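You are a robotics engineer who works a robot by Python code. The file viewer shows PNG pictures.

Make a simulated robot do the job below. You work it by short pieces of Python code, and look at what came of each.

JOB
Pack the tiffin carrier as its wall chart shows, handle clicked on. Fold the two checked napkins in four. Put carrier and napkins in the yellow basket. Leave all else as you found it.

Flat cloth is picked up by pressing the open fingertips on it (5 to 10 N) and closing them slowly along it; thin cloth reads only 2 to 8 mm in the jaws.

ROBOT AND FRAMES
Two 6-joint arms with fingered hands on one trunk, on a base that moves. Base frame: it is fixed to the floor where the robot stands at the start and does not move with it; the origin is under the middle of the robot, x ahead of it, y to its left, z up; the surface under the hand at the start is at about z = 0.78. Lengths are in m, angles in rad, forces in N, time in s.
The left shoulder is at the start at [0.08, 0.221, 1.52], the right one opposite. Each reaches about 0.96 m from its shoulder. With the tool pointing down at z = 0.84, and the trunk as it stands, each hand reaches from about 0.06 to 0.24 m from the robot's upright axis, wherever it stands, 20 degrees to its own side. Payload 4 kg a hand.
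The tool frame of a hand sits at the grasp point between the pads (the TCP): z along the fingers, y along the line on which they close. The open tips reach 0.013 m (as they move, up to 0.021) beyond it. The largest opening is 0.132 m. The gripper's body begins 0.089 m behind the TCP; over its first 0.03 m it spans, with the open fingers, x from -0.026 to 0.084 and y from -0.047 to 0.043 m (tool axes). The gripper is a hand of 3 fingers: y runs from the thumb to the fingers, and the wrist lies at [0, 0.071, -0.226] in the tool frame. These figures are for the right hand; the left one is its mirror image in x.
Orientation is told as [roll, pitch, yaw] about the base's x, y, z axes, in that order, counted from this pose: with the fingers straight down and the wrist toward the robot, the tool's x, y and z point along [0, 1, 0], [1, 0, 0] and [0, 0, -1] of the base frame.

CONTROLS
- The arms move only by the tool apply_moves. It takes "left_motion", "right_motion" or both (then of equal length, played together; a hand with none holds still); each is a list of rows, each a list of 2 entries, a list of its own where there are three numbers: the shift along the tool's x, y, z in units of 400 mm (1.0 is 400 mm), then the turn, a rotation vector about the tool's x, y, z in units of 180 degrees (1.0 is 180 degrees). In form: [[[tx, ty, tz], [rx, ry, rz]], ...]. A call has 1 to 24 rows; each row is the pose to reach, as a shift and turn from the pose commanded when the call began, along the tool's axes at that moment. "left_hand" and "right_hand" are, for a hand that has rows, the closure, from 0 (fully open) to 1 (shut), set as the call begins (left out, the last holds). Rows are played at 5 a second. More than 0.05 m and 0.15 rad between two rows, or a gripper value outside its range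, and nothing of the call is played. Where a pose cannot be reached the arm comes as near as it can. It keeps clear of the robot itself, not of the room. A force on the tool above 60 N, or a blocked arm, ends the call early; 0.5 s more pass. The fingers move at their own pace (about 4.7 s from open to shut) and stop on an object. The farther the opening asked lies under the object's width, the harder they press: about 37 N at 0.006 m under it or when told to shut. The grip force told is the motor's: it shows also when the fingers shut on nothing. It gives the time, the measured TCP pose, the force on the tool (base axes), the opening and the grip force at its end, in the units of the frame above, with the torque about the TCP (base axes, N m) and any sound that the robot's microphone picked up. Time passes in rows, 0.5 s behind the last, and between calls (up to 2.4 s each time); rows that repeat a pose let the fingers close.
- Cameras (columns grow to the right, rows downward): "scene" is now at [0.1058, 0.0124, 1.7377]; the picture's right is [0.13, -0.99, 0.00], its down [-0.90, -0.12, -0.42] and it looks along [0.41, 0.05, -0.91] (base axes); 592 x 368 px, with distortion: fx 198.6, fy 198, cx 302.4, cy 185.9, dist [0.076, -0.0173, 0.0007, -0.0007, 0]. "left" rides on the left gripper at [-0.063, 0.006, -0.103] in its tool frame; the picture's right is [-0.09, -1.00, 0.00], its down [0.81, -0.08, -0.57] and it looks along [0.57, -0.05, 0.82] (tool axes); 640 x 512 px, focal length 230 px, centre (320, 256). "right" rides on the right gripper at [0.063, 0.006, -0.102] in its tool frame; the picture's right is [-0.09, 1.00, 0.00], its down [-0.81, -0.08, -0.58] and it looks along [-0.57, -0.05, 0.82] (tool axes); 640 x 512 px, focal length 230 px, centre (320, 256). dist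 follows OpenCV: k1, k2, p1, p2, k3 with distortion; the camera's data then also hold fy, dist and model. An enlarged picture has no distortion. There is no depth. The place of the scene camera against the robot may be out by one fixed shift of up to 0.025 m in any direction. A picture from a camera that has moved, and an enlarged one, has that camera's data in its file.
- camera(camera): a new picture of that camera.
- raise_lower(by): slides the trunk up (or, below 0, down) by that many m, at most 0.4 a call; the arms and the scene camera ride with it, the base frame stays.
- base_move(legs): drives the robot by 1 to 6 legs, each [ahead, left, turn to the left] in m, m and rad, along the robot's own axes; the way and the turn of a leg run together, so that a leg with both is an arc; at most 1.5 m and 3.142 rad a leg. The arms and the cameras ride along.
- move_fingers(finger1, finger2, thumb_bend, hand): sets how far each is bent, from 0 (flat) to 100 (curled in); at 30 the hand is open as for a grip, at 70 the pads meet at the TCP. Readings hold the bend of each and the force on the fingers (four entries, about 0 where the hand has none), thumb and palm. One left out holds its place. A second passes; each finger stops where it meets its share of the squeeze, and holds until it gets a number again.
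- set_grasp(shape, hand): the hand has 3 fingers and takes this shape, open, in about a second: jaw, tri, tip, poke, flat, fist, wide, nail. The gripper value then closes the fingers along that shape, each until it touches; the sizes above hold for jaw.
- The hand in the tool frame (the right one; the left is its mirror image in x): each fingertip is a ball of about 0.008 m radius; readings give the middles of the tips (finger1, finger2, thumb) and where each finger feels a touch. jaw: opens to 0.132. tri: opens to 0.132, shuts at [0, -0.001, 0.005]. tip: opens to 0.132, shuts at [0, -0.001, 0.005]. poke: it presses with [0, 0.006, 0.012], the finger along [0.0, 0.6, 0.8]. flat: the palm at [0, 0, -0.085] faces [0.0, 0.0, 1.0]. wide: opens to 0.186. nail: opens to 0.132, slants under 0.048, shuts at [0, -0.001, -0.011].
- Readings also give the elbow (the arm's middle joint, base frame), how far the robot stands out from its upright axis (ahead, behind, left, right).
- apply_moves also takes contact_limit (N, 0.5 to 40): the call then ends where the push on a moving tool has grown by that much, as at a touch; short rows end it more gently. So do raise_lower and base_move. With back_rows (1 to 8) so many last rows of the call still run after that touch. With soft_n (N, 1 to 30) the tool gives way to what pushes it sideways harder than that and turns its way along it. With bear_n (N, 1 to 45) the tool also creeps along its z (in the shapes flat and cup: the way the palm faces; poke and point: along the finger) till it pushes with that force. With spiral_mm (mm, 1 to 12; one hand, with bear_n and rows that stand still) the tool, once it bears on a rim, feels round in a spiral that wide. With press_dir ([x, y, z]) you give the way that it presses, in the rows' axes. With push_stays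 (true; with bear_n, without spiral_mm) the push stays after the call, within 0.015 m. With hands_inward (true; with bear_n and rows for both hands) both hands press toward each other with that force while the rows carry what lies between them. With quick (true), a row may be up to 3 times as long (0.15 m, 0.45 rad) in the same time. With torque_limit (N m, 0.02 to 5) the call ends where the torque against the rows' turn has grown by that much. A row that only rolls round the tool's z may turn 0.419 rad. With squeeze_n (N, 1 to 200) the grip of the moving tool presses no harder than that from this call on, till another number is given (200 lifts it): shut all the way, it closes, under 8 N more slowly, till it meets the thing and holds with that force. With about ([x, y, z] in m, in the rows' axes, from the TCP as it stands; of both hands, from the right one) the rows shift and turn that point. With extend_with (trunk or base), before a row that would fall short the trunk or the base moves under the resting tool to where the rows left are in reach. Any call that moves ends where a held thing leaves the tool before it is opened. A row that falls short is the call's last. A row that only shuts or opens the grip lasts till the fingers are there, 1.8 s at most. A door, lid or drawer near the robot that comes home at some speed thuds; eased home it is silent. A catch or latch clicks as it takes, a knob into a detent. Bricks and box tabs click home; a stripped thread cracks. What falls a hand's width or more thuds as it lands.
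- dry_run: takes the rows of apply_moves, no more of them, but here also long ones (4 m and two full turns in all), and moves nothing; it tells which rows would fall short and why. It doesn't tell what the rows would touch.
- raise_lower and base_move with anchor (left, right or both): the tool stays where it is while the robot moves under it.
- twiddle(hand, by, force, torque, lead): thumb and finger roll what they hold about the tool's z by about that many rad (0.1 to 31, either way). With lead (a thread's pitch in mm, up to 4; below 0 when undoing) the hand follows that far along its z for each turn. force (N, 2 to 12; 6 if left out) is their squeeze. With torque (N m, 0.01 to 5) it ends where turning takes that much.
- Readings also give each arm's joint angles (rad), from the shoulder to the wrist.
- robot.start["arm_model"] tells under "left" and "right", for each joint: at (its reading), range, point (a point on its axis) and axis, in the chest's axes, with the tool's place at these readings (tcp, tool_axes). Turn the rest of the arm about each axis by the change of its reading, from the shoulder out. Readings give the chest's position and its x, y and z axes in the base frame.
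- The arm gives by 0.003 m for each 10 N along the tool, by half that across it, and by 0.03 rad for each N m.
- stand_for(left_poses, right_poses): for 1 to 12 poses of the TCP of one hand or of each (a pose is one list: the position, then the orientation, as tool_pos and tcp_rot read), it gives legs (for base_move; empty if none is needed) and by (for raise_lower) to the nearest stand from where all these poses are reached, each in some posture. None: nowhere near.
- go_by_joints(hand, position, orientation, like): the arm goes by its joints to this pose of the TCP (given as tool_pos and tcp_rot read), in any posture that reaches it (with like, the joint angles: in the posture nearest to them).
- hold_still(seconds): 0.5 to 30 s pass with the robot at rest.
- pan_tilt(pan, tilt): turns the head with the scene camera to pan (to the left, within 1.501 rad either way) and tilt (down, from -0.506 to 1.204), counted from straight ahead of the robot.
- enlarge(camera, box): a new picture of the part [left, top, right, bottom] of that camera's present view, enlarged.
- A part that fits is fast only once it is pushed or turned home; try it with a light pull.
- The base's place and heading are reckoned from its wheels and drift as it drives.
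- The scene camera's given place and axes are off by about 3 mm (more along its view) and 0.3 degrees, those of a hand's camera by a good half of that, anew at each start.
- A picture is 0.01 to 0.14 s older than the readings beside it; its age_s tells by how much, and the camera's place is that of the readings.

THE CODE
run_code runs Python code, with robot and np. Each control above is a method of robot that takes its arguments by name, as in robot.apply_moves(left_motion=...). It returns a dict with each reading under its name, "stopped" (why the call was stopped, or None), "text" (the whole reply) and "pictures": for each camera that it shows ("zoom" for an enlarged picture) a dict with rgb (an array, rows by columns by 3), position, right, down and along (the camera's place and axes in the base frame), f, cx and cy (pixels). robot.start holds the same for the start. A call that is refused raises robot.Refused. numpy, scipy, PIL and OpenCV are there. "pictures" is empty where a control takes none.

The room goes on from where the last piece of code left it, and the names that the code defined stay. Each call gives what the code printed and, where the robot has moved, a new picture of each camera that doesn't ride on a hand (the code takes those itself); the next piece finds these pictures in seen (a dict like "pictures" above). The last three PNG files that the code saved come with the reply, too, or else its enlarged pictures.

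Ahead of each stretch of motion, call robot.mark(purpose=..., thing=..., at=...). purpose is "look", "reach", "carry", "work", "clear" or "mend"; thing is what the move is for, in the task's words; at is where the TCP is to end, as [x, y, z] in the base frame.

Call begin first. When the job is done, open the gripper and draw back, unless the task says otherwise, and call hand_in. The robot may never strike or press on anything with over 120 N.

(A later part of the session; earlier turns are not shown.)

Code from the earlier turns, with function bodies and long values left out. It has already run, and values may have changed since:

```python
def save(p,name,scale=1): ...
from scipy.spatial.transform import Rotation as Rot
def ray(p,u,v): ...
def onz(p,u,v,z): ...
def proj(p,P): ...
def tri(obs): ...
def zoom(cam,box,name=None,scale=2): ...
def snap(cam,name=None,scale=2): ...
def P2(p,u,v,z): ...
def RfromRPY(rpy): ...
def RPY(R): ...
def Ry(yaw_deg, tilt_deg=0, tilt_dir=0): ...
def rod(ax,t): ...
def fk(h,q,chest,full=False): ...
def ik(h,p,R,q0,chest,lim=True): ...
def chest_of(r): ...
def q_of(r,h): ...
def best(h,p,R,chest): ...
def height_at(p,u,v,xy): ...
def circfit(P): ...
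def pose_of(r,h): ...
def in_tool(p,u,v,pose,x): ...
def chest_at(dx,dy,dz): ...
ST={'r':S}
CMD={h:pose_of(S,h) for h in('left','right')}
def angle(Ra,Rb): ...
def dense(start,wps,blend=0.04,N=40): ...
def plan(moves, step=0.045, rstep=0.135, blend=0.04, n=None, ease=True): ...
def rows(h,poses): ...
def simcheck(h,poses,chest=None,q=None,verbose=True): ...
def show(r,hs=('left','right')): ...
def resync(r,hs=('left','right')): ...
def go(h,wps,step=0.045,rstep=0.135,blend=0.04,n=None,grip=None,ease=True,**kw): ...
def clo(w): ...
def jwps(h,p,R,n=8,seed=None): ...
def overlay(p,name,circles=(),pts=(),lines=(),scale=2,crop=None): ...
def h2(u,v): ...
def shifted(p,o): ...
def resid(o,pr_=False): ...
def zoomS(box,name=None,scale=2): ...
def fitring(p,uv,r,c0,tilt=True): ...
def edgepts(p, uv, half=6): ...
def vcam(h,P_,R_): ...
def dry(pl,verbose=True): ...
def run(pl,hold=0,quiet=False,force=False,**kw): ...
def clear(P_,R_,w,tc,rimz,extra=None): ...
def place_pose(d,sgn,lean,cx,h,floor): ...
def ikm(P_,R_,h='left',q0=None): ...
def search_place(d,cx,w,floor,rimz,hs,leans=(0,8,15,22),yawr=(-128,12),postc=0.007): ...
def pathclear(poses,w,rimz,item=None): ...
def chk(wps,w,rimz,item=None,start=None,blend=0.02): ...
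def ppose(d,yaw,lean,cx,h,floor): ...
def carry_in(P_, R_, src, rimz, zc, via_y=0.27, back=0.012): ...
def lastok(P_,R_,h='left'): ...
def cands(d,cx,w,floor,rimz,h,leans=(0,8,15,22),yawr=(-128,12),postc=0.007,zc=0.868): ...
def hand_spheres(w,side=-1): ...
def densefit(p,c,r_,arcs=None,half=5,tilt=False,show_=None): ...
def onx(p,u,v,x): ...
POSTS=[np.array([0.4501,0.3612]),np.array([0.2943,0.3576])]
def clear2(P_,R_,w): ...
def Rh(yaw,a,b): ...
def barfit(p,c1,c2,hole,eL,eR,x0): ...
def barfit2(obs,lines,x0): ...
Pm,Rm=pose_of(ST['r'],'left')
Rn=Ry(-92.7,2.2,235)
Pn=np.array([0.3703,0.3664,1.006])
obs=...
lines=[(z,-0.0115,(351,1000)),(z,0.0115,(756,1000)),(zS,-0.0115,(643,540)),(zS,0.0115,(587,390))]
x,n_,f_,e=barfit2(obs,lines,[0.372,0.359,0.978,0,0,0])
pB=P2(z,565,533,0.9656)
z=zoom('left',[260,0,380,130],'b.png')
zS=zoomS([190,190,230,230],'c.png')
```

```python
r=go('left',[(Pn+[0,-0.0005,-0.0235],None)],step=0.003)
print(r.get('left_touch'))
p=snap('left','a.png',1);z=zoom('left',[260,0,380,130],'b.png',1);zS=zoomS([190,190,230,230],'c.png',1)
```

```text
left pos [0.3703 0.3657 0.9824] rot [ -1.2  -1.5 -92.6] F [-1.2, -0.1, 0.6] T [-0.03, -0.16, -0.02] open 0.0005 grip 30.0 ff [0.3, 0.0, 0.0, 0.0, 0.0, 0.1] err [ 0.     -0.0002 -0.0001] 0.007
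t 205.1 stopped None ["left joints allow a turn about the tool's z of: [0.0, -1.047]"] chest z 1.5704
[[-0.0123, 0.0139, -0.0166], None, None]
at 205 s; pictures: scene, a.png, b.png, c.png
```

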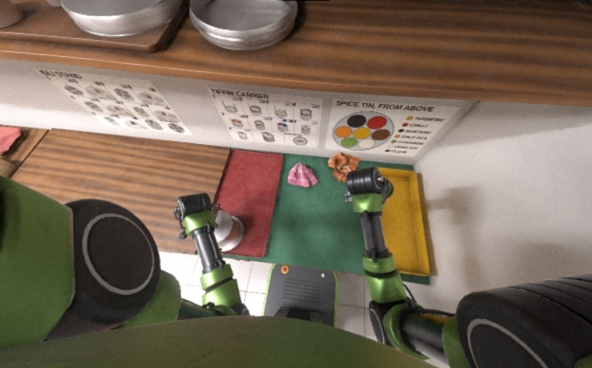

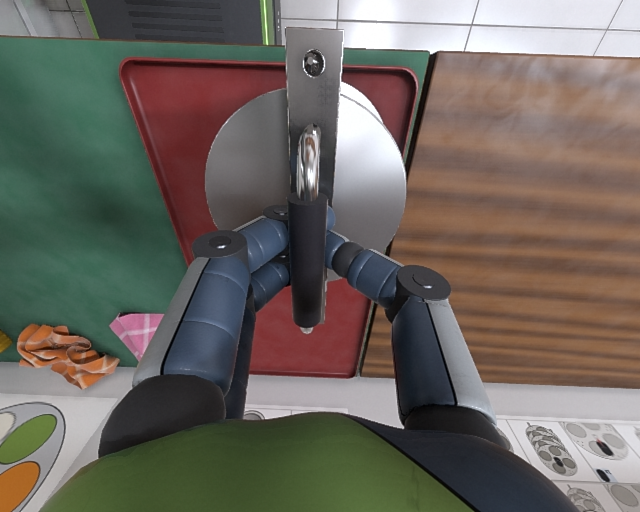

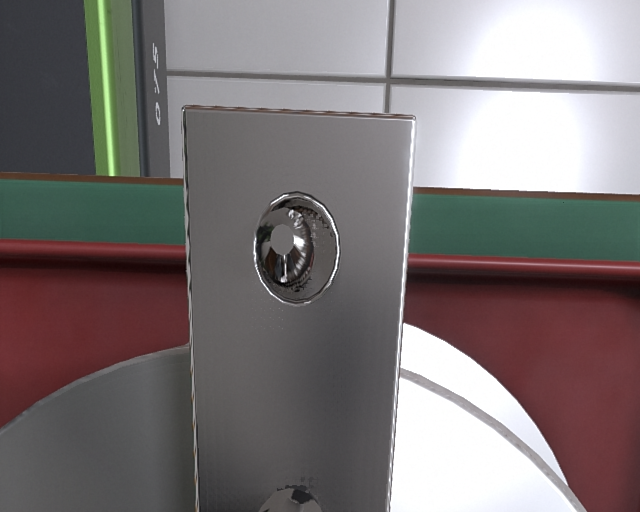

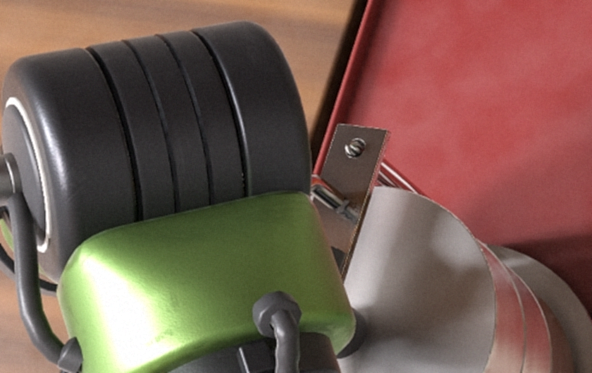

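```python
robot.mark(purpose='work',thing='handle (press until it clicks)',at=[0.3715,0.3608,0.965])
r=go('left',[((0.3715,0.3610,0.976),None),((0.3715,0.3610,0.950),None)],step=0.003,contact_limit=38,ease=False,blend=0)
print(r['left_fingertips'],r.get('left_touch'));print([l for l in r['text'].split('\n') if 'ound' in l or 'click' in l])
p=snap('left','a.png',1);z=zoom('left',[260,0,380,130],'b.png',1);zS=zoomS([190,190,230,230],'c.png',1)
```

```text
left pos [0.3719 0.3605 0.972 ] rot [ -0.8  -1.4 -92.7] F [-0.8, -3.1, 10.6] T [-0.11, -0.02, -0.01] open 0.0005 grip 30.4 ff [0.0, 0.0, 0.0, 0.1, 0.0, 0.0] err [ 0.0004 -0.0005  0.022 ] 0.011
t 208.1 stopped stopped in row 12 (left hand): the force on the tool changed by as much as was asked; the commanded pose now lies on the row's line, as far along as the tool got ["left joints allow a turn about the tool's z of: [0.0, -1.047]", 'heard: snap', "stopped in row 12 (left hand): the force on the tool changed by as much as was asked; the commanded pose now lies on the row's line, as far along as the tool got"] chest z 1.5701
[[-0.0125, 0.0011, 0.0015], [0.0116, 0.001, 0.0009], [0.0004, 0.0015, -0.0026]] None
[]
at 208 s; pictures: scene, a.png, b.png, c.png
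```

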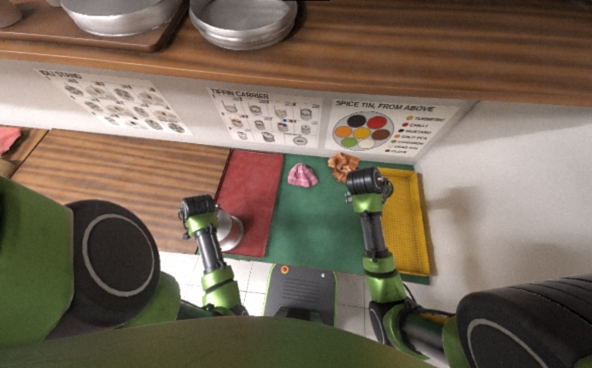

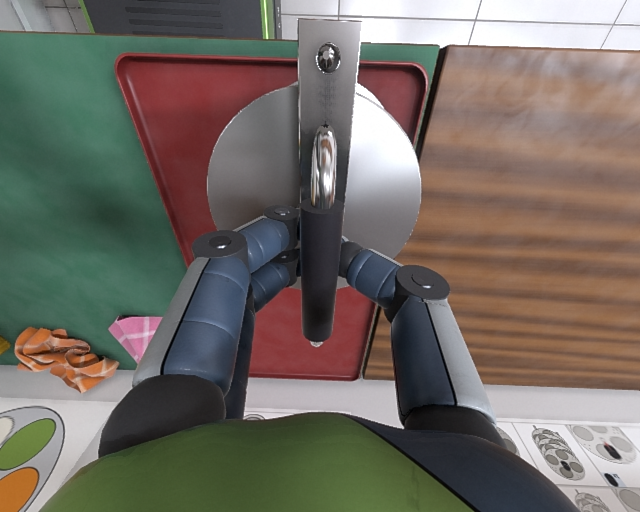

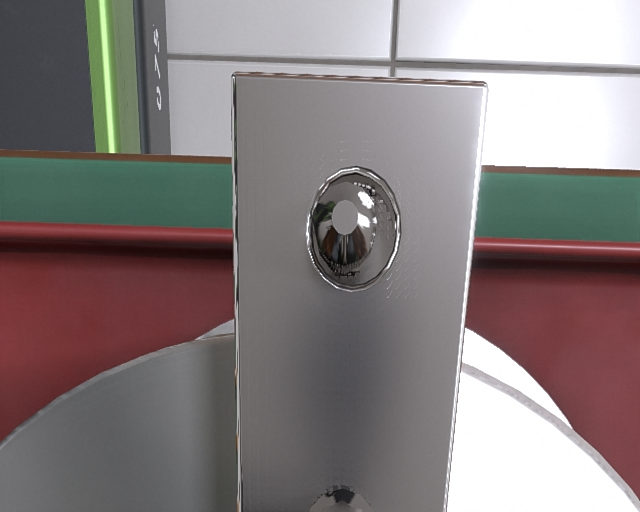

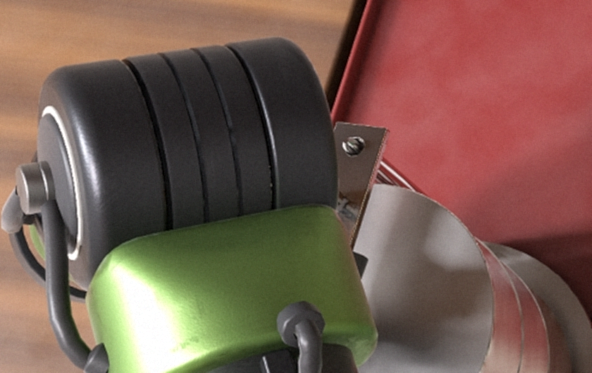

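```python
z=zoom('left',[270,10,380,110],'b.png');zS=zoomS([200,196,226,216],'c.png')
obs=[(z,(-0.0885,-0.0115,0),(0,0))]
```

```text
at 208 s; pictures: b.png, c.png
```

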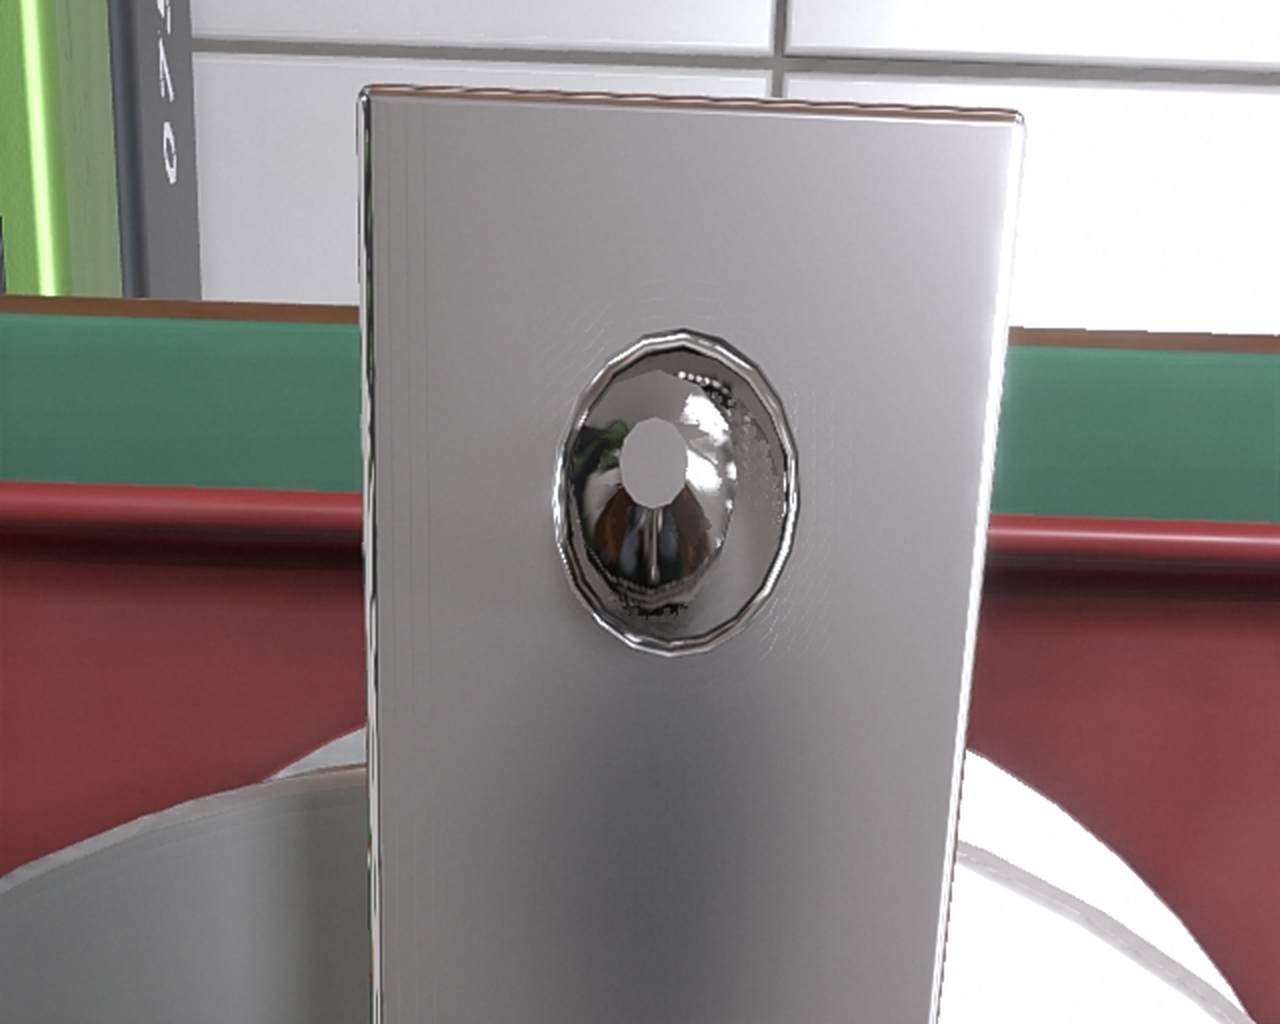

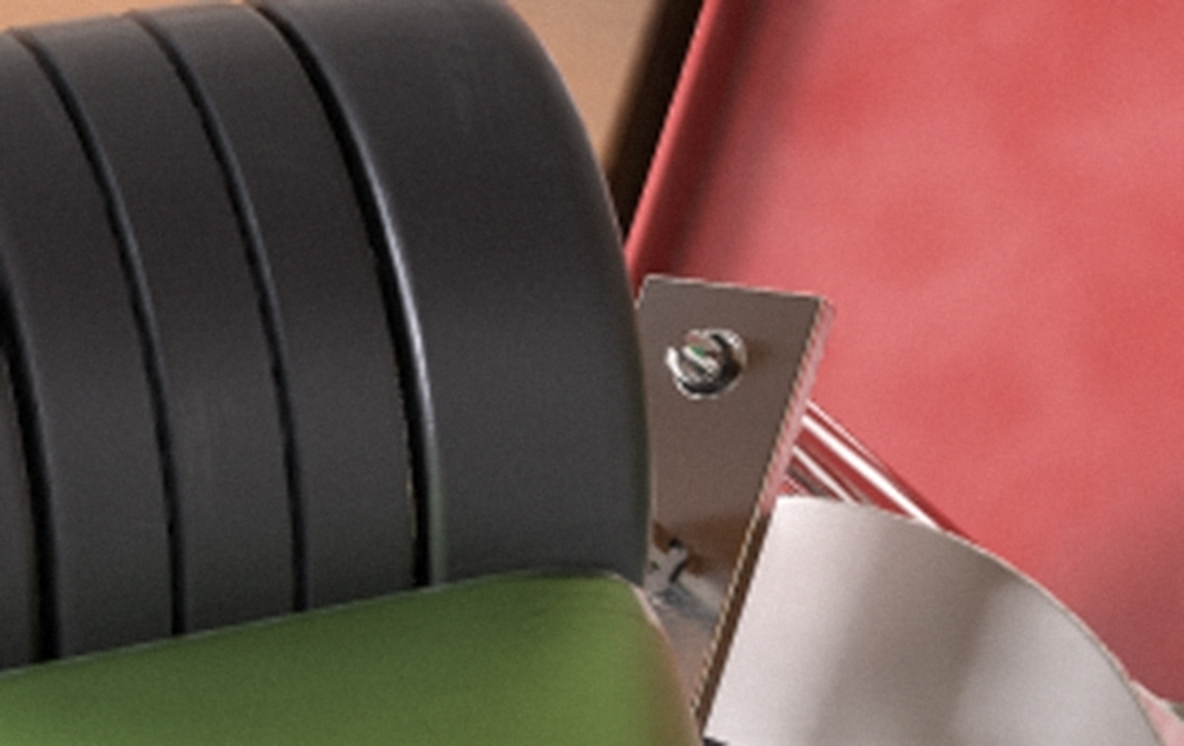

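```python
obs=[(z,(-0.0885,-0.0115,0),(360,84)),(z,(-0.0885,0.0115,0),(1026,110)),(z,(-0.078,0,0),(677,497)),(zS,(0.078,0,0),(709,363)),(zS,(0.0885,0.0115,0),(646,276)),(zS,(0.0885,-0.0115,0),(824,297))]
lines=[(z,-0.0115,(370,1000)),(z,0.0115,(948,1000)),(zS,-0.0115,(692,720))]
x,n_,f_,e=barfit2(obs,lines,[0.372,0.359,0.978,0,0,0]);print(x[:3],np.degrees(x[3:]),'near',n_,'far',f_,e)
print('far hole height if centred on post',height_at(zS,709,363,POSTS[0]),'tip',height_at(zS,676,352,POSTS[0]))
print('near',height_at(z,677,497,POSTS[1]),P2(z,654,462,0.9656))
print(ST['r']['text'])
```

```text
[0.3748 0.361  0.9593] [0.7835 1.6886 4.1703] near [0.2968 0.36   0.9616] far [0.4527 0.3621 0.957 ] 0.3598948761760409
far hole height if centred on post [0.4514 0.3604 0.9612] tip [0.45   0.3612 0.969 ]
near [0.2943 0.36   0.9396] [0.2963 0.3592 0.9656]
time_s: 208.1
left_tool_pos: [0.3719, 0.3605, 0.972]
left_tcp_rot: [-0.014, -0.024, -1.618]
left_force: [-0.8, -3.1, 10.6]
left_torque: [-0.11, -0.02, -0.01]
left_opening: 0.0005
left_grasp_force: 30.4
left_shape: jaw
left_bend: [74.0, 74.0, 78.0]
left_finger forces: [0.0, 0.0, 0.0, 0.1, 0.0, 0.0]
left_fingertips: [[-0.0125, 0.0011, 0.0015], [0.0116, 0.001, 0.0009], [0.0004, 0.0015, -0.0026]]
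left_joint angles: [0.565, -0.447, 0.0, 2.08, -0.571, -1.267, -2.117]
left_elbow: [0.081, 0.112, 1.216]
right_tool_pos: [0.5265, -0.2433, 1.0716]
right_tcp_rot: [-0.175, 0.031, 1.74]
right_force: [0.0, -0.3, 0.5]
right_torque: [0.03, 0.05, 0.04]
right_opening: 0.1318
right_grasp_force: 0.1
right_shape: jaw
right_bend: [30.0, 30.0, 30.0]
right_finger forces: [0.0, 0.0, 0.0, 0.0, 0.0, 0.0]
right_fingertips: [[0.012, 0.0733, 0.0045], [-0.0116, 0.074, 0.0049], [-0.0006, -0.0748, 0.0039]]
right_joint angles: [-0.3, -0.185, 0.0, 2.152, -0.773, -1.815, -1.634]
right_elbow: [0.159, -0.271, 1.195]
left joints allow a turn about the tool's z of: [0.0, -1.047]
trunk travel left (down, up): [-0.823, 0.017]
robot x, y, heading: [0.1059, -0.0436, 0.0]
stands out: [0.44, 0.29, 0.45, 0.31]
chest position: [0.1099, -0.0413, 1.5701]
chest axes: [[1.0, 0.0004, -0.0005], [-0.0004, 1.0, 0.0005], [0.0005, -0.0005, 1.0]]
head pan, tilt: [0.131, 1.136]
heard: snap
stopped in row 12 (left hand): the force on the tool changed by as much as was asked; the commanded pose now lies on the row's line, as far along as the tool got
at 208 s; pictures: none, as the robot has not moved
```

```python
robot.mark(purpose='work',thing='handle (light pull to check)',at=[0.372,0.3615,0.985])
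r=go('left',[((0.3722,0.3618,0.9775),None)],n=2)
r=go('left',[((0.3722,0.3618,0.992),None)],step=0.002,contact_limit=5,ease=False)
print(r['left_fingertips'],r.get('left_touch'))
z=zoom('left',[270,10,380,110],'b.png');zS=zoomS([200,196,226,216],'c.png')
```

```text
left pos [0.3718 0.3636 0.9745] rot [ -0.9  -1.4 -92.7] F [0.3, 2.1, 4.4] T [-0.08, -0.03, 0.03] open 0.0044 grip 12.6 ff [1.6, 1.9, 0.0, 0.0, 0.5, 0.0] err [-0.0004  0.0018 -0.003 ] 0.002
t 209.1 stopped None ["left joints allow a turn about the tool's z of: [0.0, -1.047]"] chest z 1.5704
left pos [0.3713 0.3627 0.9752] rot [ -1.   -1.5 -92.7] F [0.0, 0.8, 1.0] T [-0.13, 0.0, 0.0] open 0.0 grip 0.1 ff [0.0, 0.0, 0.0, 0.0, 0.0, 0.0] err [-0.0009  0.0009 -0.0168] 0.004
t 209.8 stopped stopped in row 2 (left hand): the held thing left the tool; the commanded pose is now the measured one ["left joints allow a turn about the tool's z of: [0.0, -1.047]", 'stopped in row 2 (left hand): the held thing left the tool; the commanded pose is now the measured one'] chest z 1.5704
[[-0.0119, 0.0026, 0.0028], [0.0127, 0.002, 0.0029], [-0.0006, -0.0003, -0.0011]] None
at 210 s; pictures: scene, b.png, c.png
```

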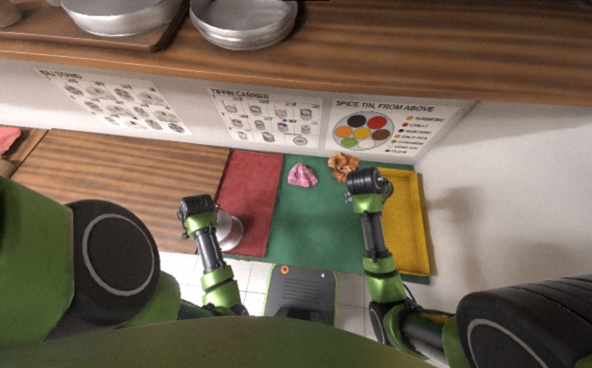

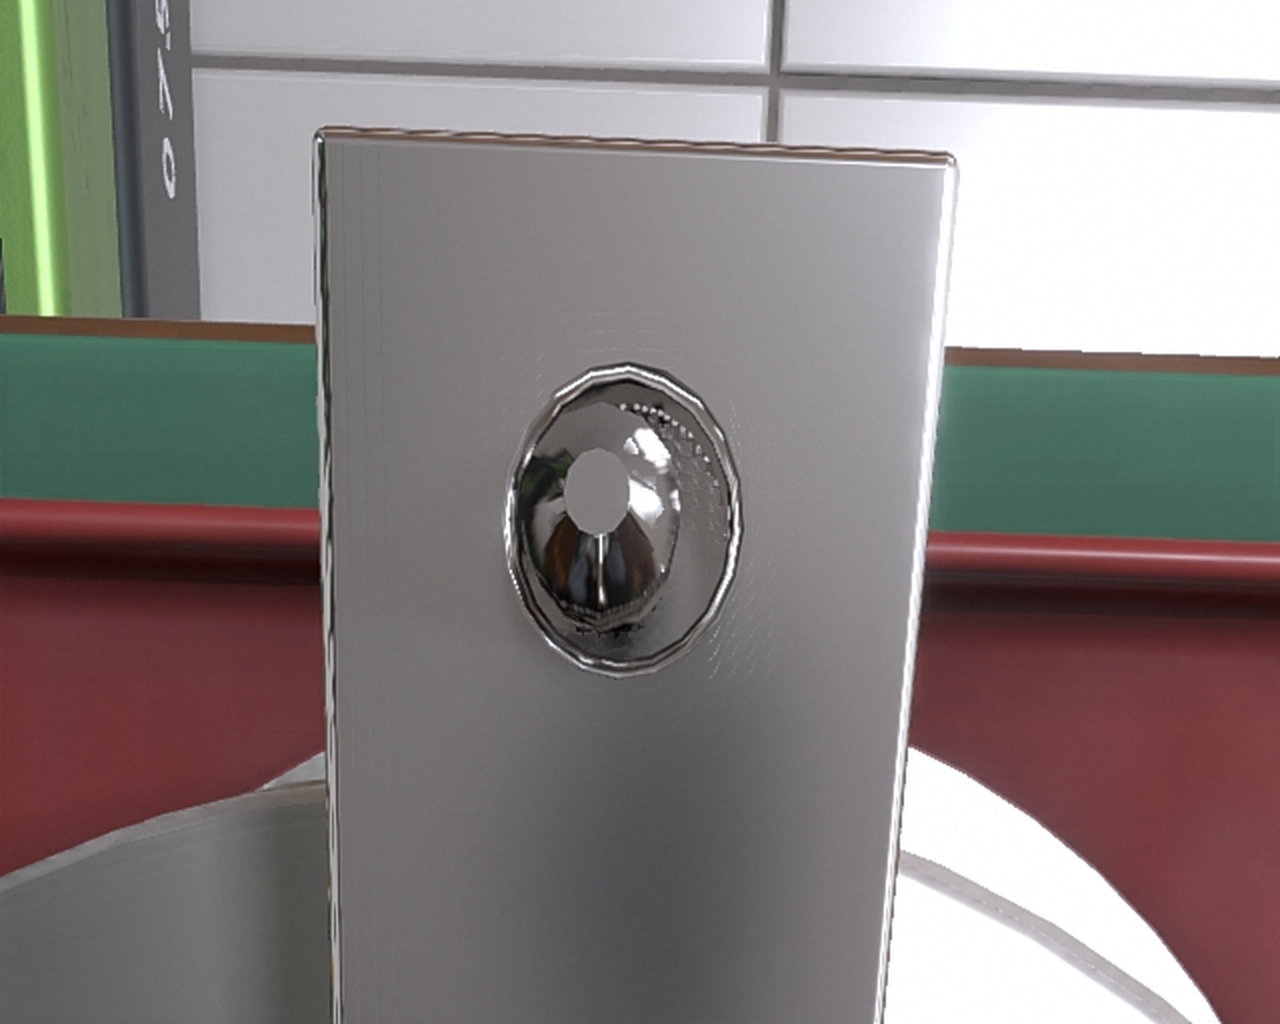

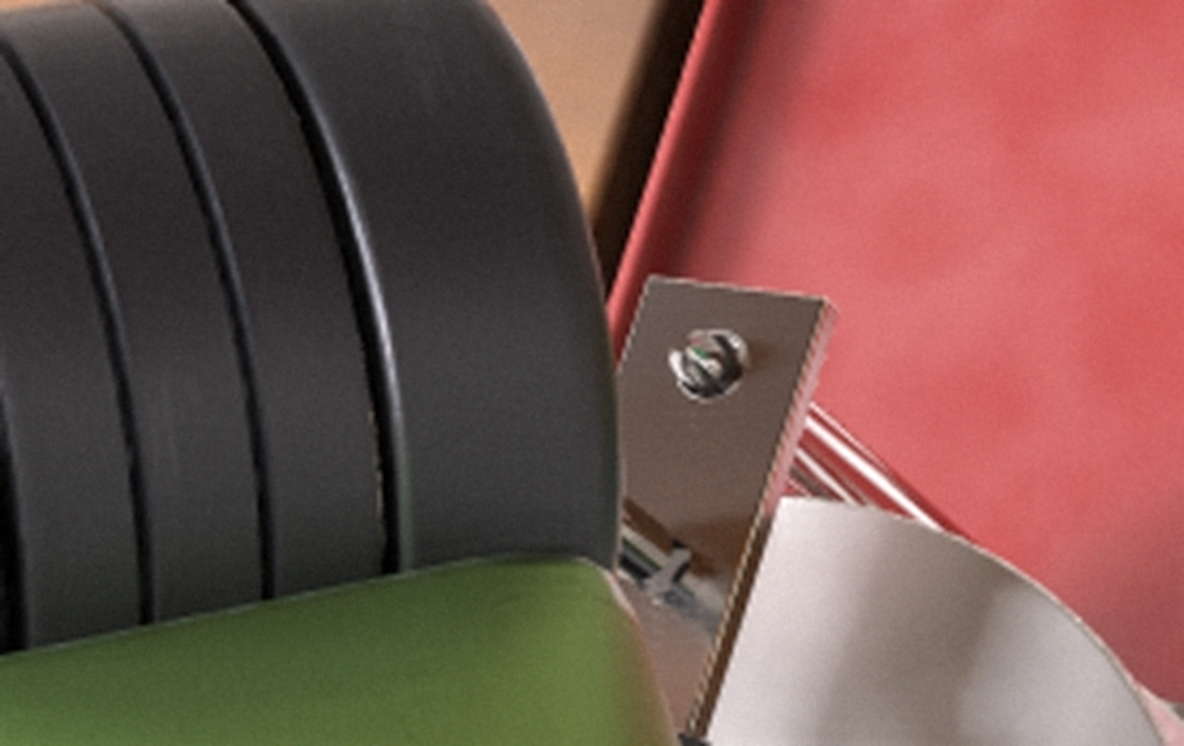

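```python
r=go('left',[((0.3718,0.3622,0.995),None)],step=0.002,contact_limit=5.5,ease=False,grip=1.0)
print(r['left_fingertips'],r.get('left_touch'))
z=zoom('left',[270,10,380,110],'b.png',1);zS=zoomS([200,196,226,216],'c.png',1)
```

```text
left pos [0.3716 0.363  0.9855] rot [ -1.   -1.5 -92.7] F [-0.1, 1.9, -0.9] T [-0.11, -0.09, -0.02] open 0.0 grip 30.3 ff [0.1, 0.1, 0.1, 0.0, 24.2, 0.0] err [-0.0002  0.0008 -0.0095] 0.000
t 212.2 stopped stopped in row 9 (left hand): the force on the tool changed by as much as was asked; the commanded pose now lies on the row's line, as far along as the tool got ["left joints allow a turn about the tool's z of: [0.0, -1.047]", "stopped in row 9 (left hand): the force on the tool changed by as much as was asked; the commanded pose now lies on the row's line, as far along as the tool got"] chest z 1.5704
[[-0.0124, 0.0009, 0.0047], [0.0125, 0.0002, 0.0037], [0.0008, -0.001, 0.0]] [None, None, [0.0003, 0.0003, -0.0031]]
at 212 s; pictures: scene, b.png, c.png
```

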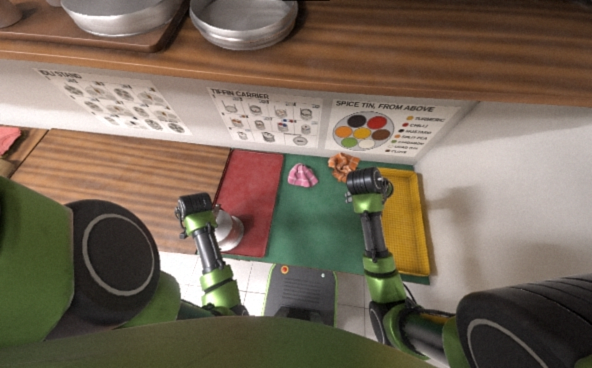

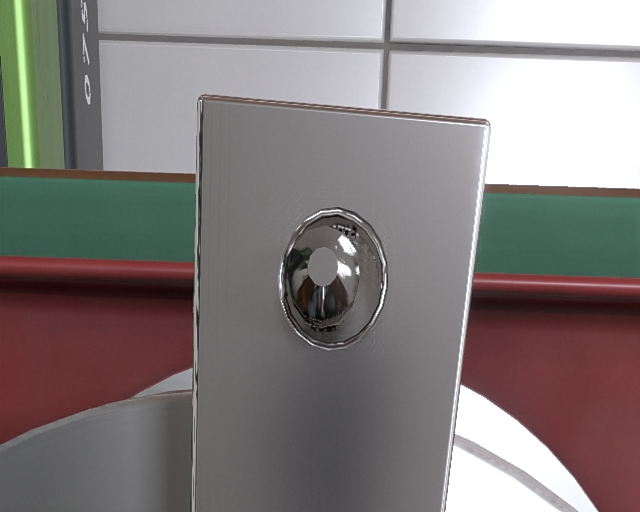

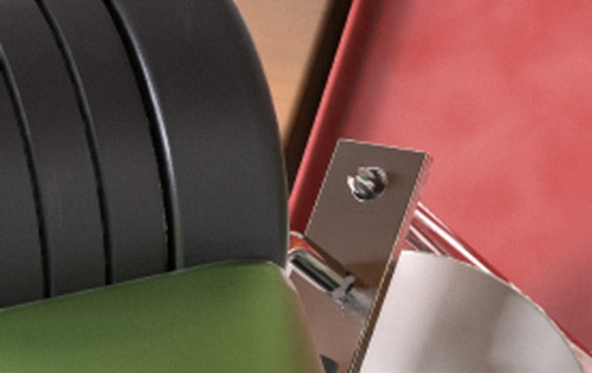

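```python
robot.mark(purpose='clear',thing='carrier handle',at=[0.38,0.36,1.04])
r=go('left',[((0.3718,0.3615,0.984),None)],n=6,grip=clo(0.04))
r=go('left',[((0.373,0.361,1.01),None),((0.39,0.355,1.04),Ry(-85,1,200))],step=0.025);resync(r)
zn=zoomS([283,155,323,195],'a.png');zo=zoomS([323,146,365,186],'b.png');zS=zoomS([176,190,256,256],'c.png')
```

```text
left pos [0.3715 0.3612 0.9865] rot [ -1.   -1.5 -92.7] F [0.3, 0.5, 1.0] T [-0.08, 0.06, -0.02] open 0.0393 grip 0.0 ff [0.2, 0.1, 0.0, 0.0, 0.1, 0.0] err [-0.0003 -0.0003  0.0025] 0.000
t 214.5 stopped None ["left joints allow a turn about the tool's z of: [0.0, -1.047]"] chest z 1.5704
left pos [0.3901 0.3538 1.0417] rot [ -0.6  -0.3 -85.1] F [-0.3, 0.8, 0.0] T [-0.14, -0.03, -0.02] open 0.0393 grip 0.1 ff [0.1, 0.0, 0.0, 0.1, 0.0, 0.1] err [ 0.0001 -0.0012  0.0017] 0.006
t 215.9 stopped None ["left joints allow a turn about the tool's z of: [0.349, -0.524]"] chest z 1.5704
at 216 s; pictures: scene, a.png, b.png, c.png
```

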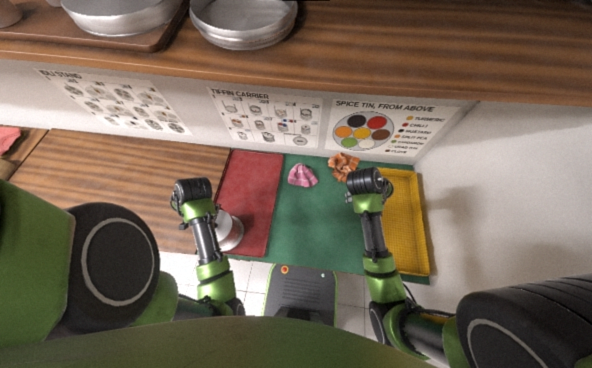

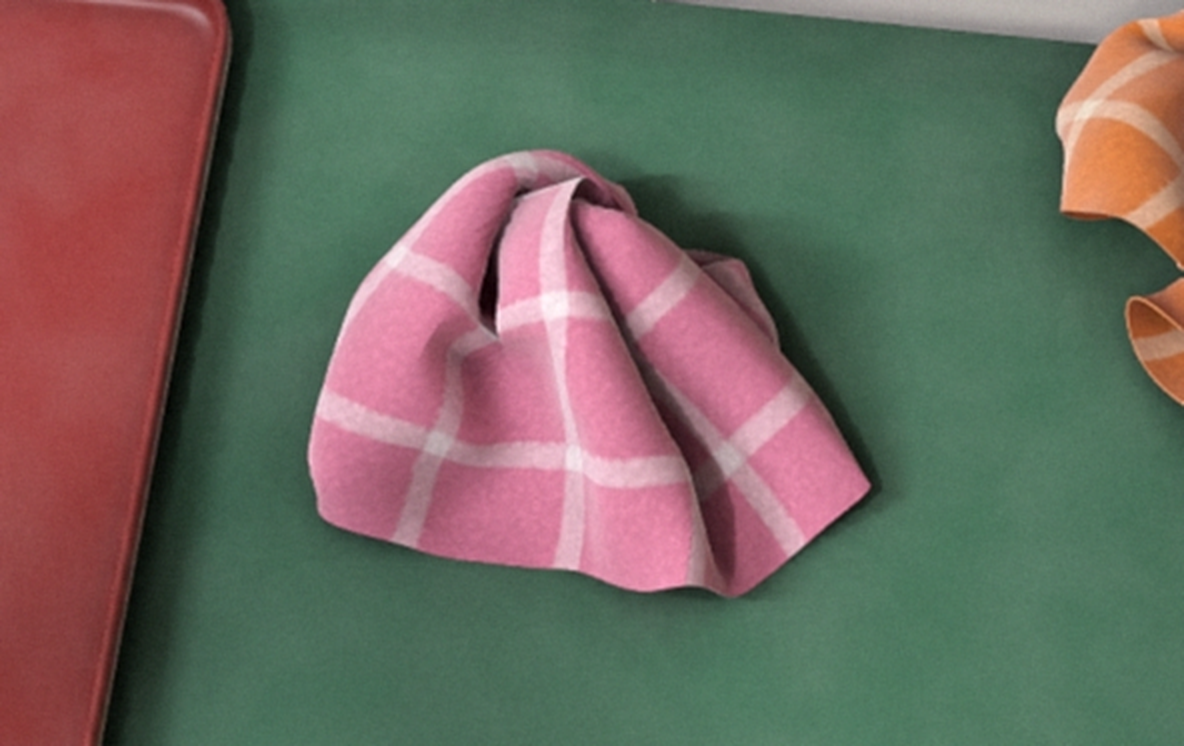

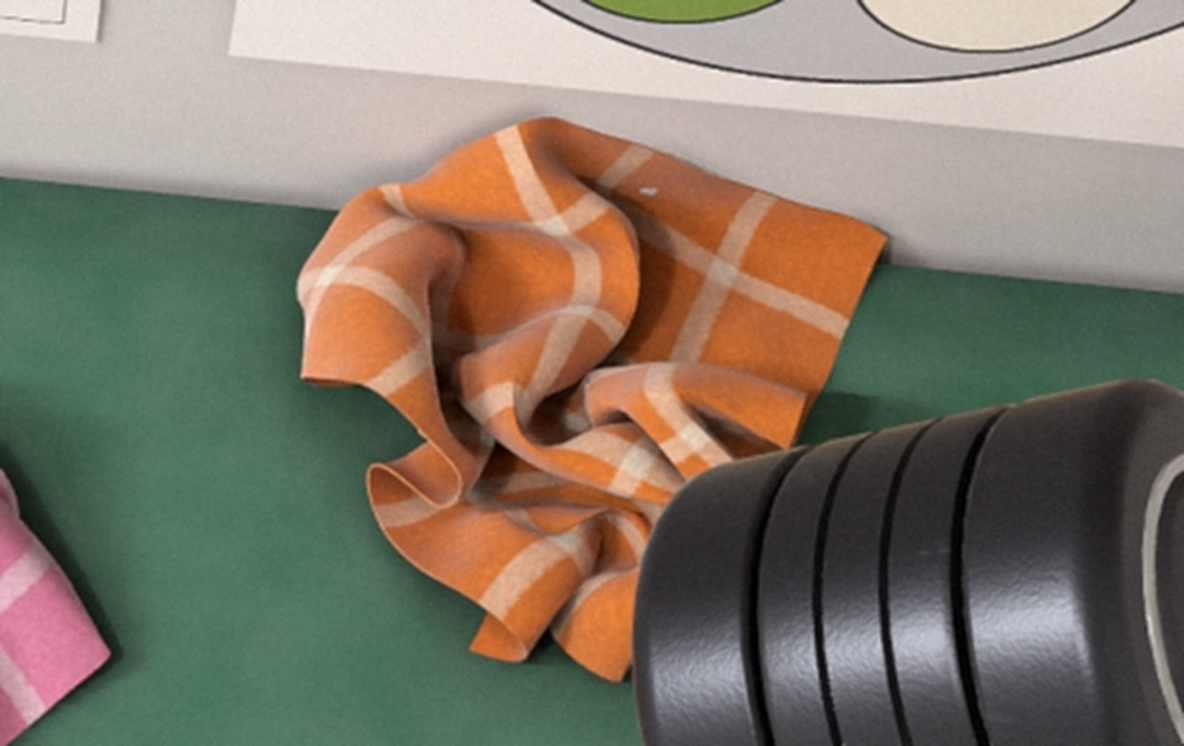

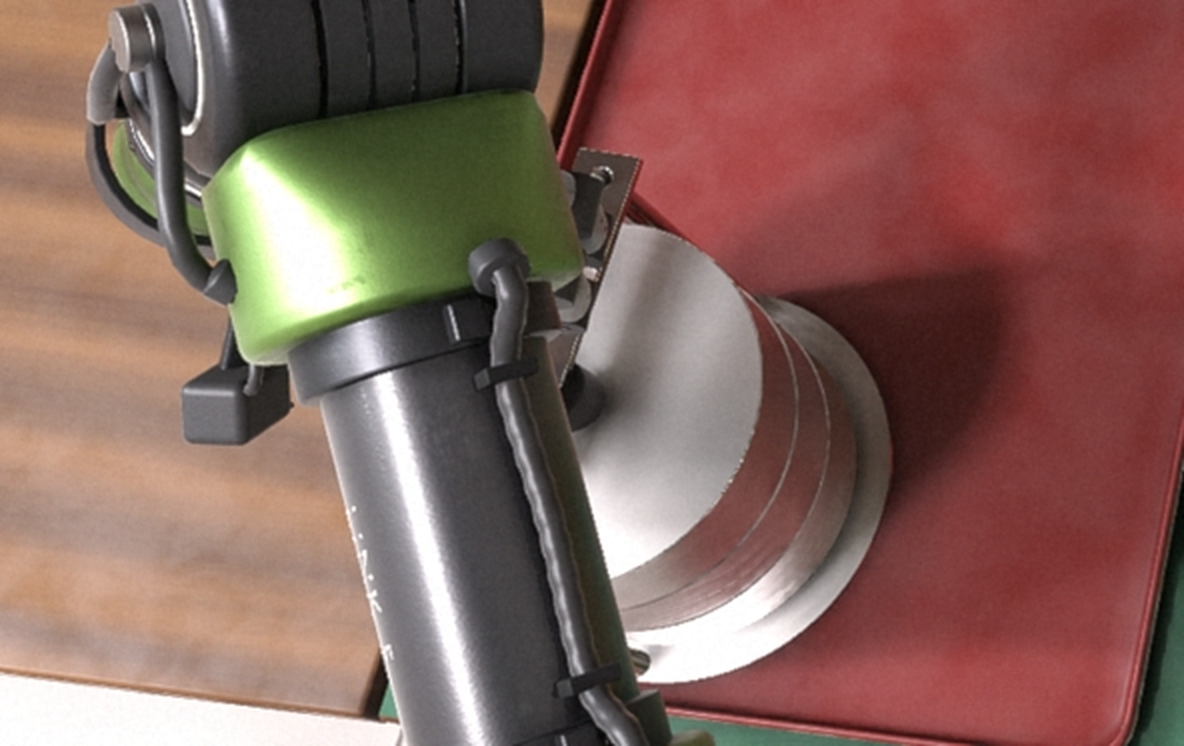

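```python
C1=P2(zn,871,487,0.785);C2=P2(zn,322,517,0.787);print(C1,C2,[P2(zn,u,v,0.787).round(3) for u,v in[(408,545),(567,568),(695,585),(790,555),(310,450),(322,405)]])
def jwps2(h,p,R,seed,n=10,bump=None):
    c=chest_of(ST['r']);q0=q_of(ST['r'],h)
    q1,e,mg=ik(h,np.array(p,float),R,np.array(seed,float),c);print(h,'target q',q1.round(2),'e %.4f m %.2f'%(e,mg))
    w=[];p0,_=fk(h,q0,c);dp=CMD[h][0]-p0
    for t in np.linspace(0,1,n+1)[1:-1]:
        pp,RR=fk(h,q0*(1-t)+q1*t,c);w.append((pp+dp*(1-t),RR))
    return w+[(np.array(p,float),R)]
wl=jwps2('left',(0.645,0.13,0.97),Ry(135),[0,0.3,1.3,0.5,-1.2,2.3])
wr=jwps2('right',(0.68,-0.085,0.97),Ry(-135),[0,0.3,1.3,0.5,-1.2,2.3])
for a,b in zip(wl,wr): print(a[0],a[1][:,2].round(2),b[0],b[1][:,2].round(2))
print(dry(plan({'left':wl,'right':wr})))
```

```text
[ 0.7135 -0.0608  0.785 ] [0.6812 0.1001 0.787 ] [array([0.675, 0.073, 0.787]), array([0.674, 0.026, 0.787]), array([ 0.674, -0.012,  0.787]), array([ 0.687, -0.039,  0.787]), array([0.703, 0.107, 0.787]), array([0.718, 0.106, 0.787])]
left target q [ 0.    0.07  1.6   0.52 -1.19  2.28] e 0.0000 m 0.73
right target q [-0.28  0.22  1.41  0.37 -1.03  2.54] e 0.0000 m 0.46
[0.4672 0.337  1.0323] [ 0.31 -0.05 -0.95] [ 0.5844 -0.2109  1.0655] [ 0.43  0.12 -0.9 ]
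[0.5357 0.324  1.0363] [ 0.58 -0.04 -0.82] [ 0.6358 -0.1879  1.0695] [ 0.64  0.17 -0.75]
[0.5912 0.317  1.0467] [ 0.76  0.03 -0.65] [ 0.6781 -0.1769  1.0768] [ 0.8   0.13 -0.59]
[0.6316 0.3152 1.055 ] [ 0.84  0.16 -0.52] [ 0.7091 -0.1772  1.0806] [ 0.88  0.01 -0.47]
[0.657  0.3145 1.0548] [ 0.83  0.31 -0.46] [ 0.7275 -0.1843  1.0752] [ 0.89 -0.16 -0.43]
[0.6694 0.3084 1.043 ] [ 0.74  0.45 -0.5 ] [ 0.7332 -0.1908  1.0585] [ 0.81 -0.33 -0.48]
[0.6713 0.29   1.0214] [ 0.59  0.51 -0.63] [ 0.7272 -0.1886  1.0324] [ 0.66 -0.43 -0.62]
[0.6657 0.2542 0.9961] [ 0.4   0.45 -0.8 ] [ 0.7128 -0.1711  1.0031] [ 0.44 -0.42 -0.79]
[0.6557 0.1997 0.9761] [ 0.2   0.28 -0.94] [ 0.6949 -0.1357  0.9795] [ 0.21 -0.27 -0.94]
[0.645 0.13  0.97 ] [ 0.  0. -1.] [ 0.68  -0.085  0.97 ] [ 0.  0. -1.]
['left hand would fall short: row 19, 20, 21, 22, 23, 24 (row 19: joint 6 at its end (1 is at the shoulder); short by 0.006 m and 1.431 rad; another posture of the arm reaches the last pose; with extend_with the robot looks for a place from which the rows are in reach)', 'right hand would fall short: row 18, 19, 20, 21, 22, 23, 24 (row 18: joint 6 at its end (1 is at the shoulder); short by 0.002 m and 1.396 rad; another posture of the arm reaches the last pose; with extend_with the robot looks for a place from which the rows are in reach)']
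False
at 216 s; pictures: scene
```

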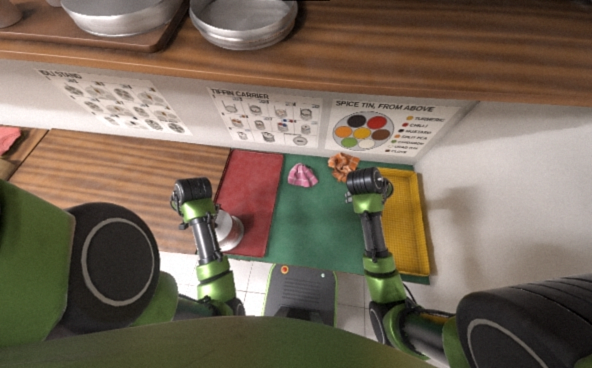

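```python
def rows(h,poses):
    p0,Ra=CMD[h];out=[];prev=np.zeros(3)
    for p,R in poses:
        v=Rot.from_matrix(Ra.T@R).as_rotvec();n=np.linalg.norm(v)
        if n>1e-6:
            v2=v-2*np.pi*v/n
            if np.linalg.norm(v2-prev)<np.linalg.norm(v-prev): v=v2
        prev=v;out.append([(Ra.T@(p-p0)/0.4).tolist(),(v/np.pi).tolist()])
    return out
wl=[((0.47,0.31,1.045),Ry(-35,17,10)),((0.55,0.25,1.02),Ry(20,25,10)),((0.61,0.18,0.99),Ry(78,14,10)),((0.645,0.13,0.97),Ry(135))]
wr=[((0.575,-0.21,1.05),Ry(42,24,0)),((0.62,-0.17,1.02),Ry(-17,29,0)),((0.655,-0.125,0.99),Ry(-76,16,0)),((0.68,-0.085,0.97),Ry(-135))]
pl=plan({'left':wl,'right':wr})
for h in pl: simcheck(h,pl[h])
print(dry(pl))
```

```text
left rows 32 err 0.0686 margin 0.00 jump 0.16 q [ 0.    0.07  1.6   0.52 -1.19  2.28] worst [0.47 0.31 1.04] [ 0.28 -0.24  2.14 -0.56 -2.01 -1.04]
right rows 32 err 0.0606 margin 0.00 jump 0.16 q [-0.28  0.22  1.41  0.37 -1.03  2.54] worst [ 0.56 -0.22  1.06] [-0.29 -0.08  2.03 -0.65 -2.01 -1.03]
['left hand would fall short: row 7, 8, 9, 10, 11, 12, 13, 14, 15, 16, 17, 18, 19, 20, 21, 22, 23, 24 (row 7: joint 5 at its end (1 is at the shoulder); short by 0.014 m and 0.122 rad; another posture of the arm reaches the last pose; with extend_with the robot looks for a place from which the rows are in reach)', 'right hand would fall short: row 4, 5, 6, 7, 8, 9, 10, 11, 12, 13, 14, 15, 16, 17, 18, 19, 20, 21, 22, 23, 24 (row 4: joint 5 at its end (1 is at the shoulder); short by 0.004 m and 0.07 rad; another posture of the arm reaches the last pose; with extend_with the robot looks for a place from which the rows are in reach)']
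False
at 216 s; pictures: scene
```

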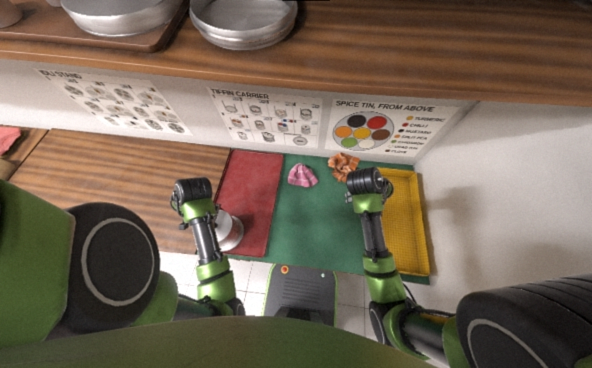

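```python
wl=[((0.52,0.30,1.035),Ry(-40,30,10)),((0.60,0.245,0.995),Ry(18,35,10)),((0.635,0.18,0.975),Ry(78,18,10)),((0.645,0.13,0.96),Ry(135))]
wr=[((0.62,-0.21,1.03),Ry(48,35,0)),((0.67,-0.17,0.995),Ry(-14,37,0)),((0.68,-0.125,0.975),Ry(-76,20,0)),((0.68,-0.085,0.96),Ry(-135))]
pl=plan({'left':wl,'right':wr})
for h in pl: simcheck(h,pl[h])
if dry(pl):
    robot.mark(purpose='reach',thing='front corners of the pink napkin',at=[0.68,0.10,0.80])
    r=run(pl,left_hand=clo(0.04),right_hand=clo(0.04));resync(r)
    r=robot.raise_lower(by=-0.09);resync(r);show(r)
    pL=snap('left','a.png');pR=snap('right','b.png')
```

```text
left rows 33 err 0.0000 margin 0.10 jump 0.17 q [ 0.    0.07  1.57  0.52 -1.16  2.26] worst [0.57 0.27 1.01] [ 0.19 -0.14  1.94 -0.15 -1.9  -0.25]
right rows 33 err 0.0000 margin 0.12 jump 0.16 q [-0.28  0.22  1.38  0.38 -1.    2.53] worst [ 0.64 -0.19  1.02] [-0.25  0.02  1.78 -0.26 -1.89 -0.15]
left pos [0.6449 0.1308 0.959 ] rot [  0.3  -0.1 135. ] F [-0.1, 0.7, 1.1] T [-0.07, 0.01, 0.01] open 0.0393 grip 0.1 ff [0.0, 0.0, 0.0, 0.0, 0.0, 0.0] err [-0.0001  0.0008 -0.001 ] 0.005
right pos [ 0.6804 -0.0849  0.9599] rot [   0.2    0.  -134.8] F [-0.3, -0.2, 0.1] T [0.02, -0.03, 0.03] open 0.0408 grip 0.2 ff [0.0, 0.0, 0.0, 0.0, 0.0, 0.0] err [ 0.0004  0.0001 -0.0001] 0.005
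t 223.7 stopped None ["left joints allow a turn about the tool's z of: [1.396, -0.524]", "right joints allow a turn about the tool's z of: [0.349, -5.76]"] chest z 1.5704
left pos [0.645  0.1308 0.8697] rot [  0.2  -0.1 134.9] F [0.4, 0.5, 0.9] T [-0.05, 0.1, -0.02] open 0.0393 grip 0.1 ff [0.0, 0.0, 0.0, 0.1, 0.0, 0.0] err [0. 0. 0.] 0.000
right pos [ 0.6801 -0.0851  0.87  ] rot [   0.3    0.  -134.7] F [-0.3, 0.3, 0.5] T [-0.04, -0.03, 0.02] open 0.0408 grip 0.1 ff [0.0, 0.0, 0.0, 0.1, 0.0, 0.1] err [0. 0. 0.] 0.000
t 225.4 stopped None [] chest z 1.4802
at 225 s; pictures: scene, a.png, b.png
```

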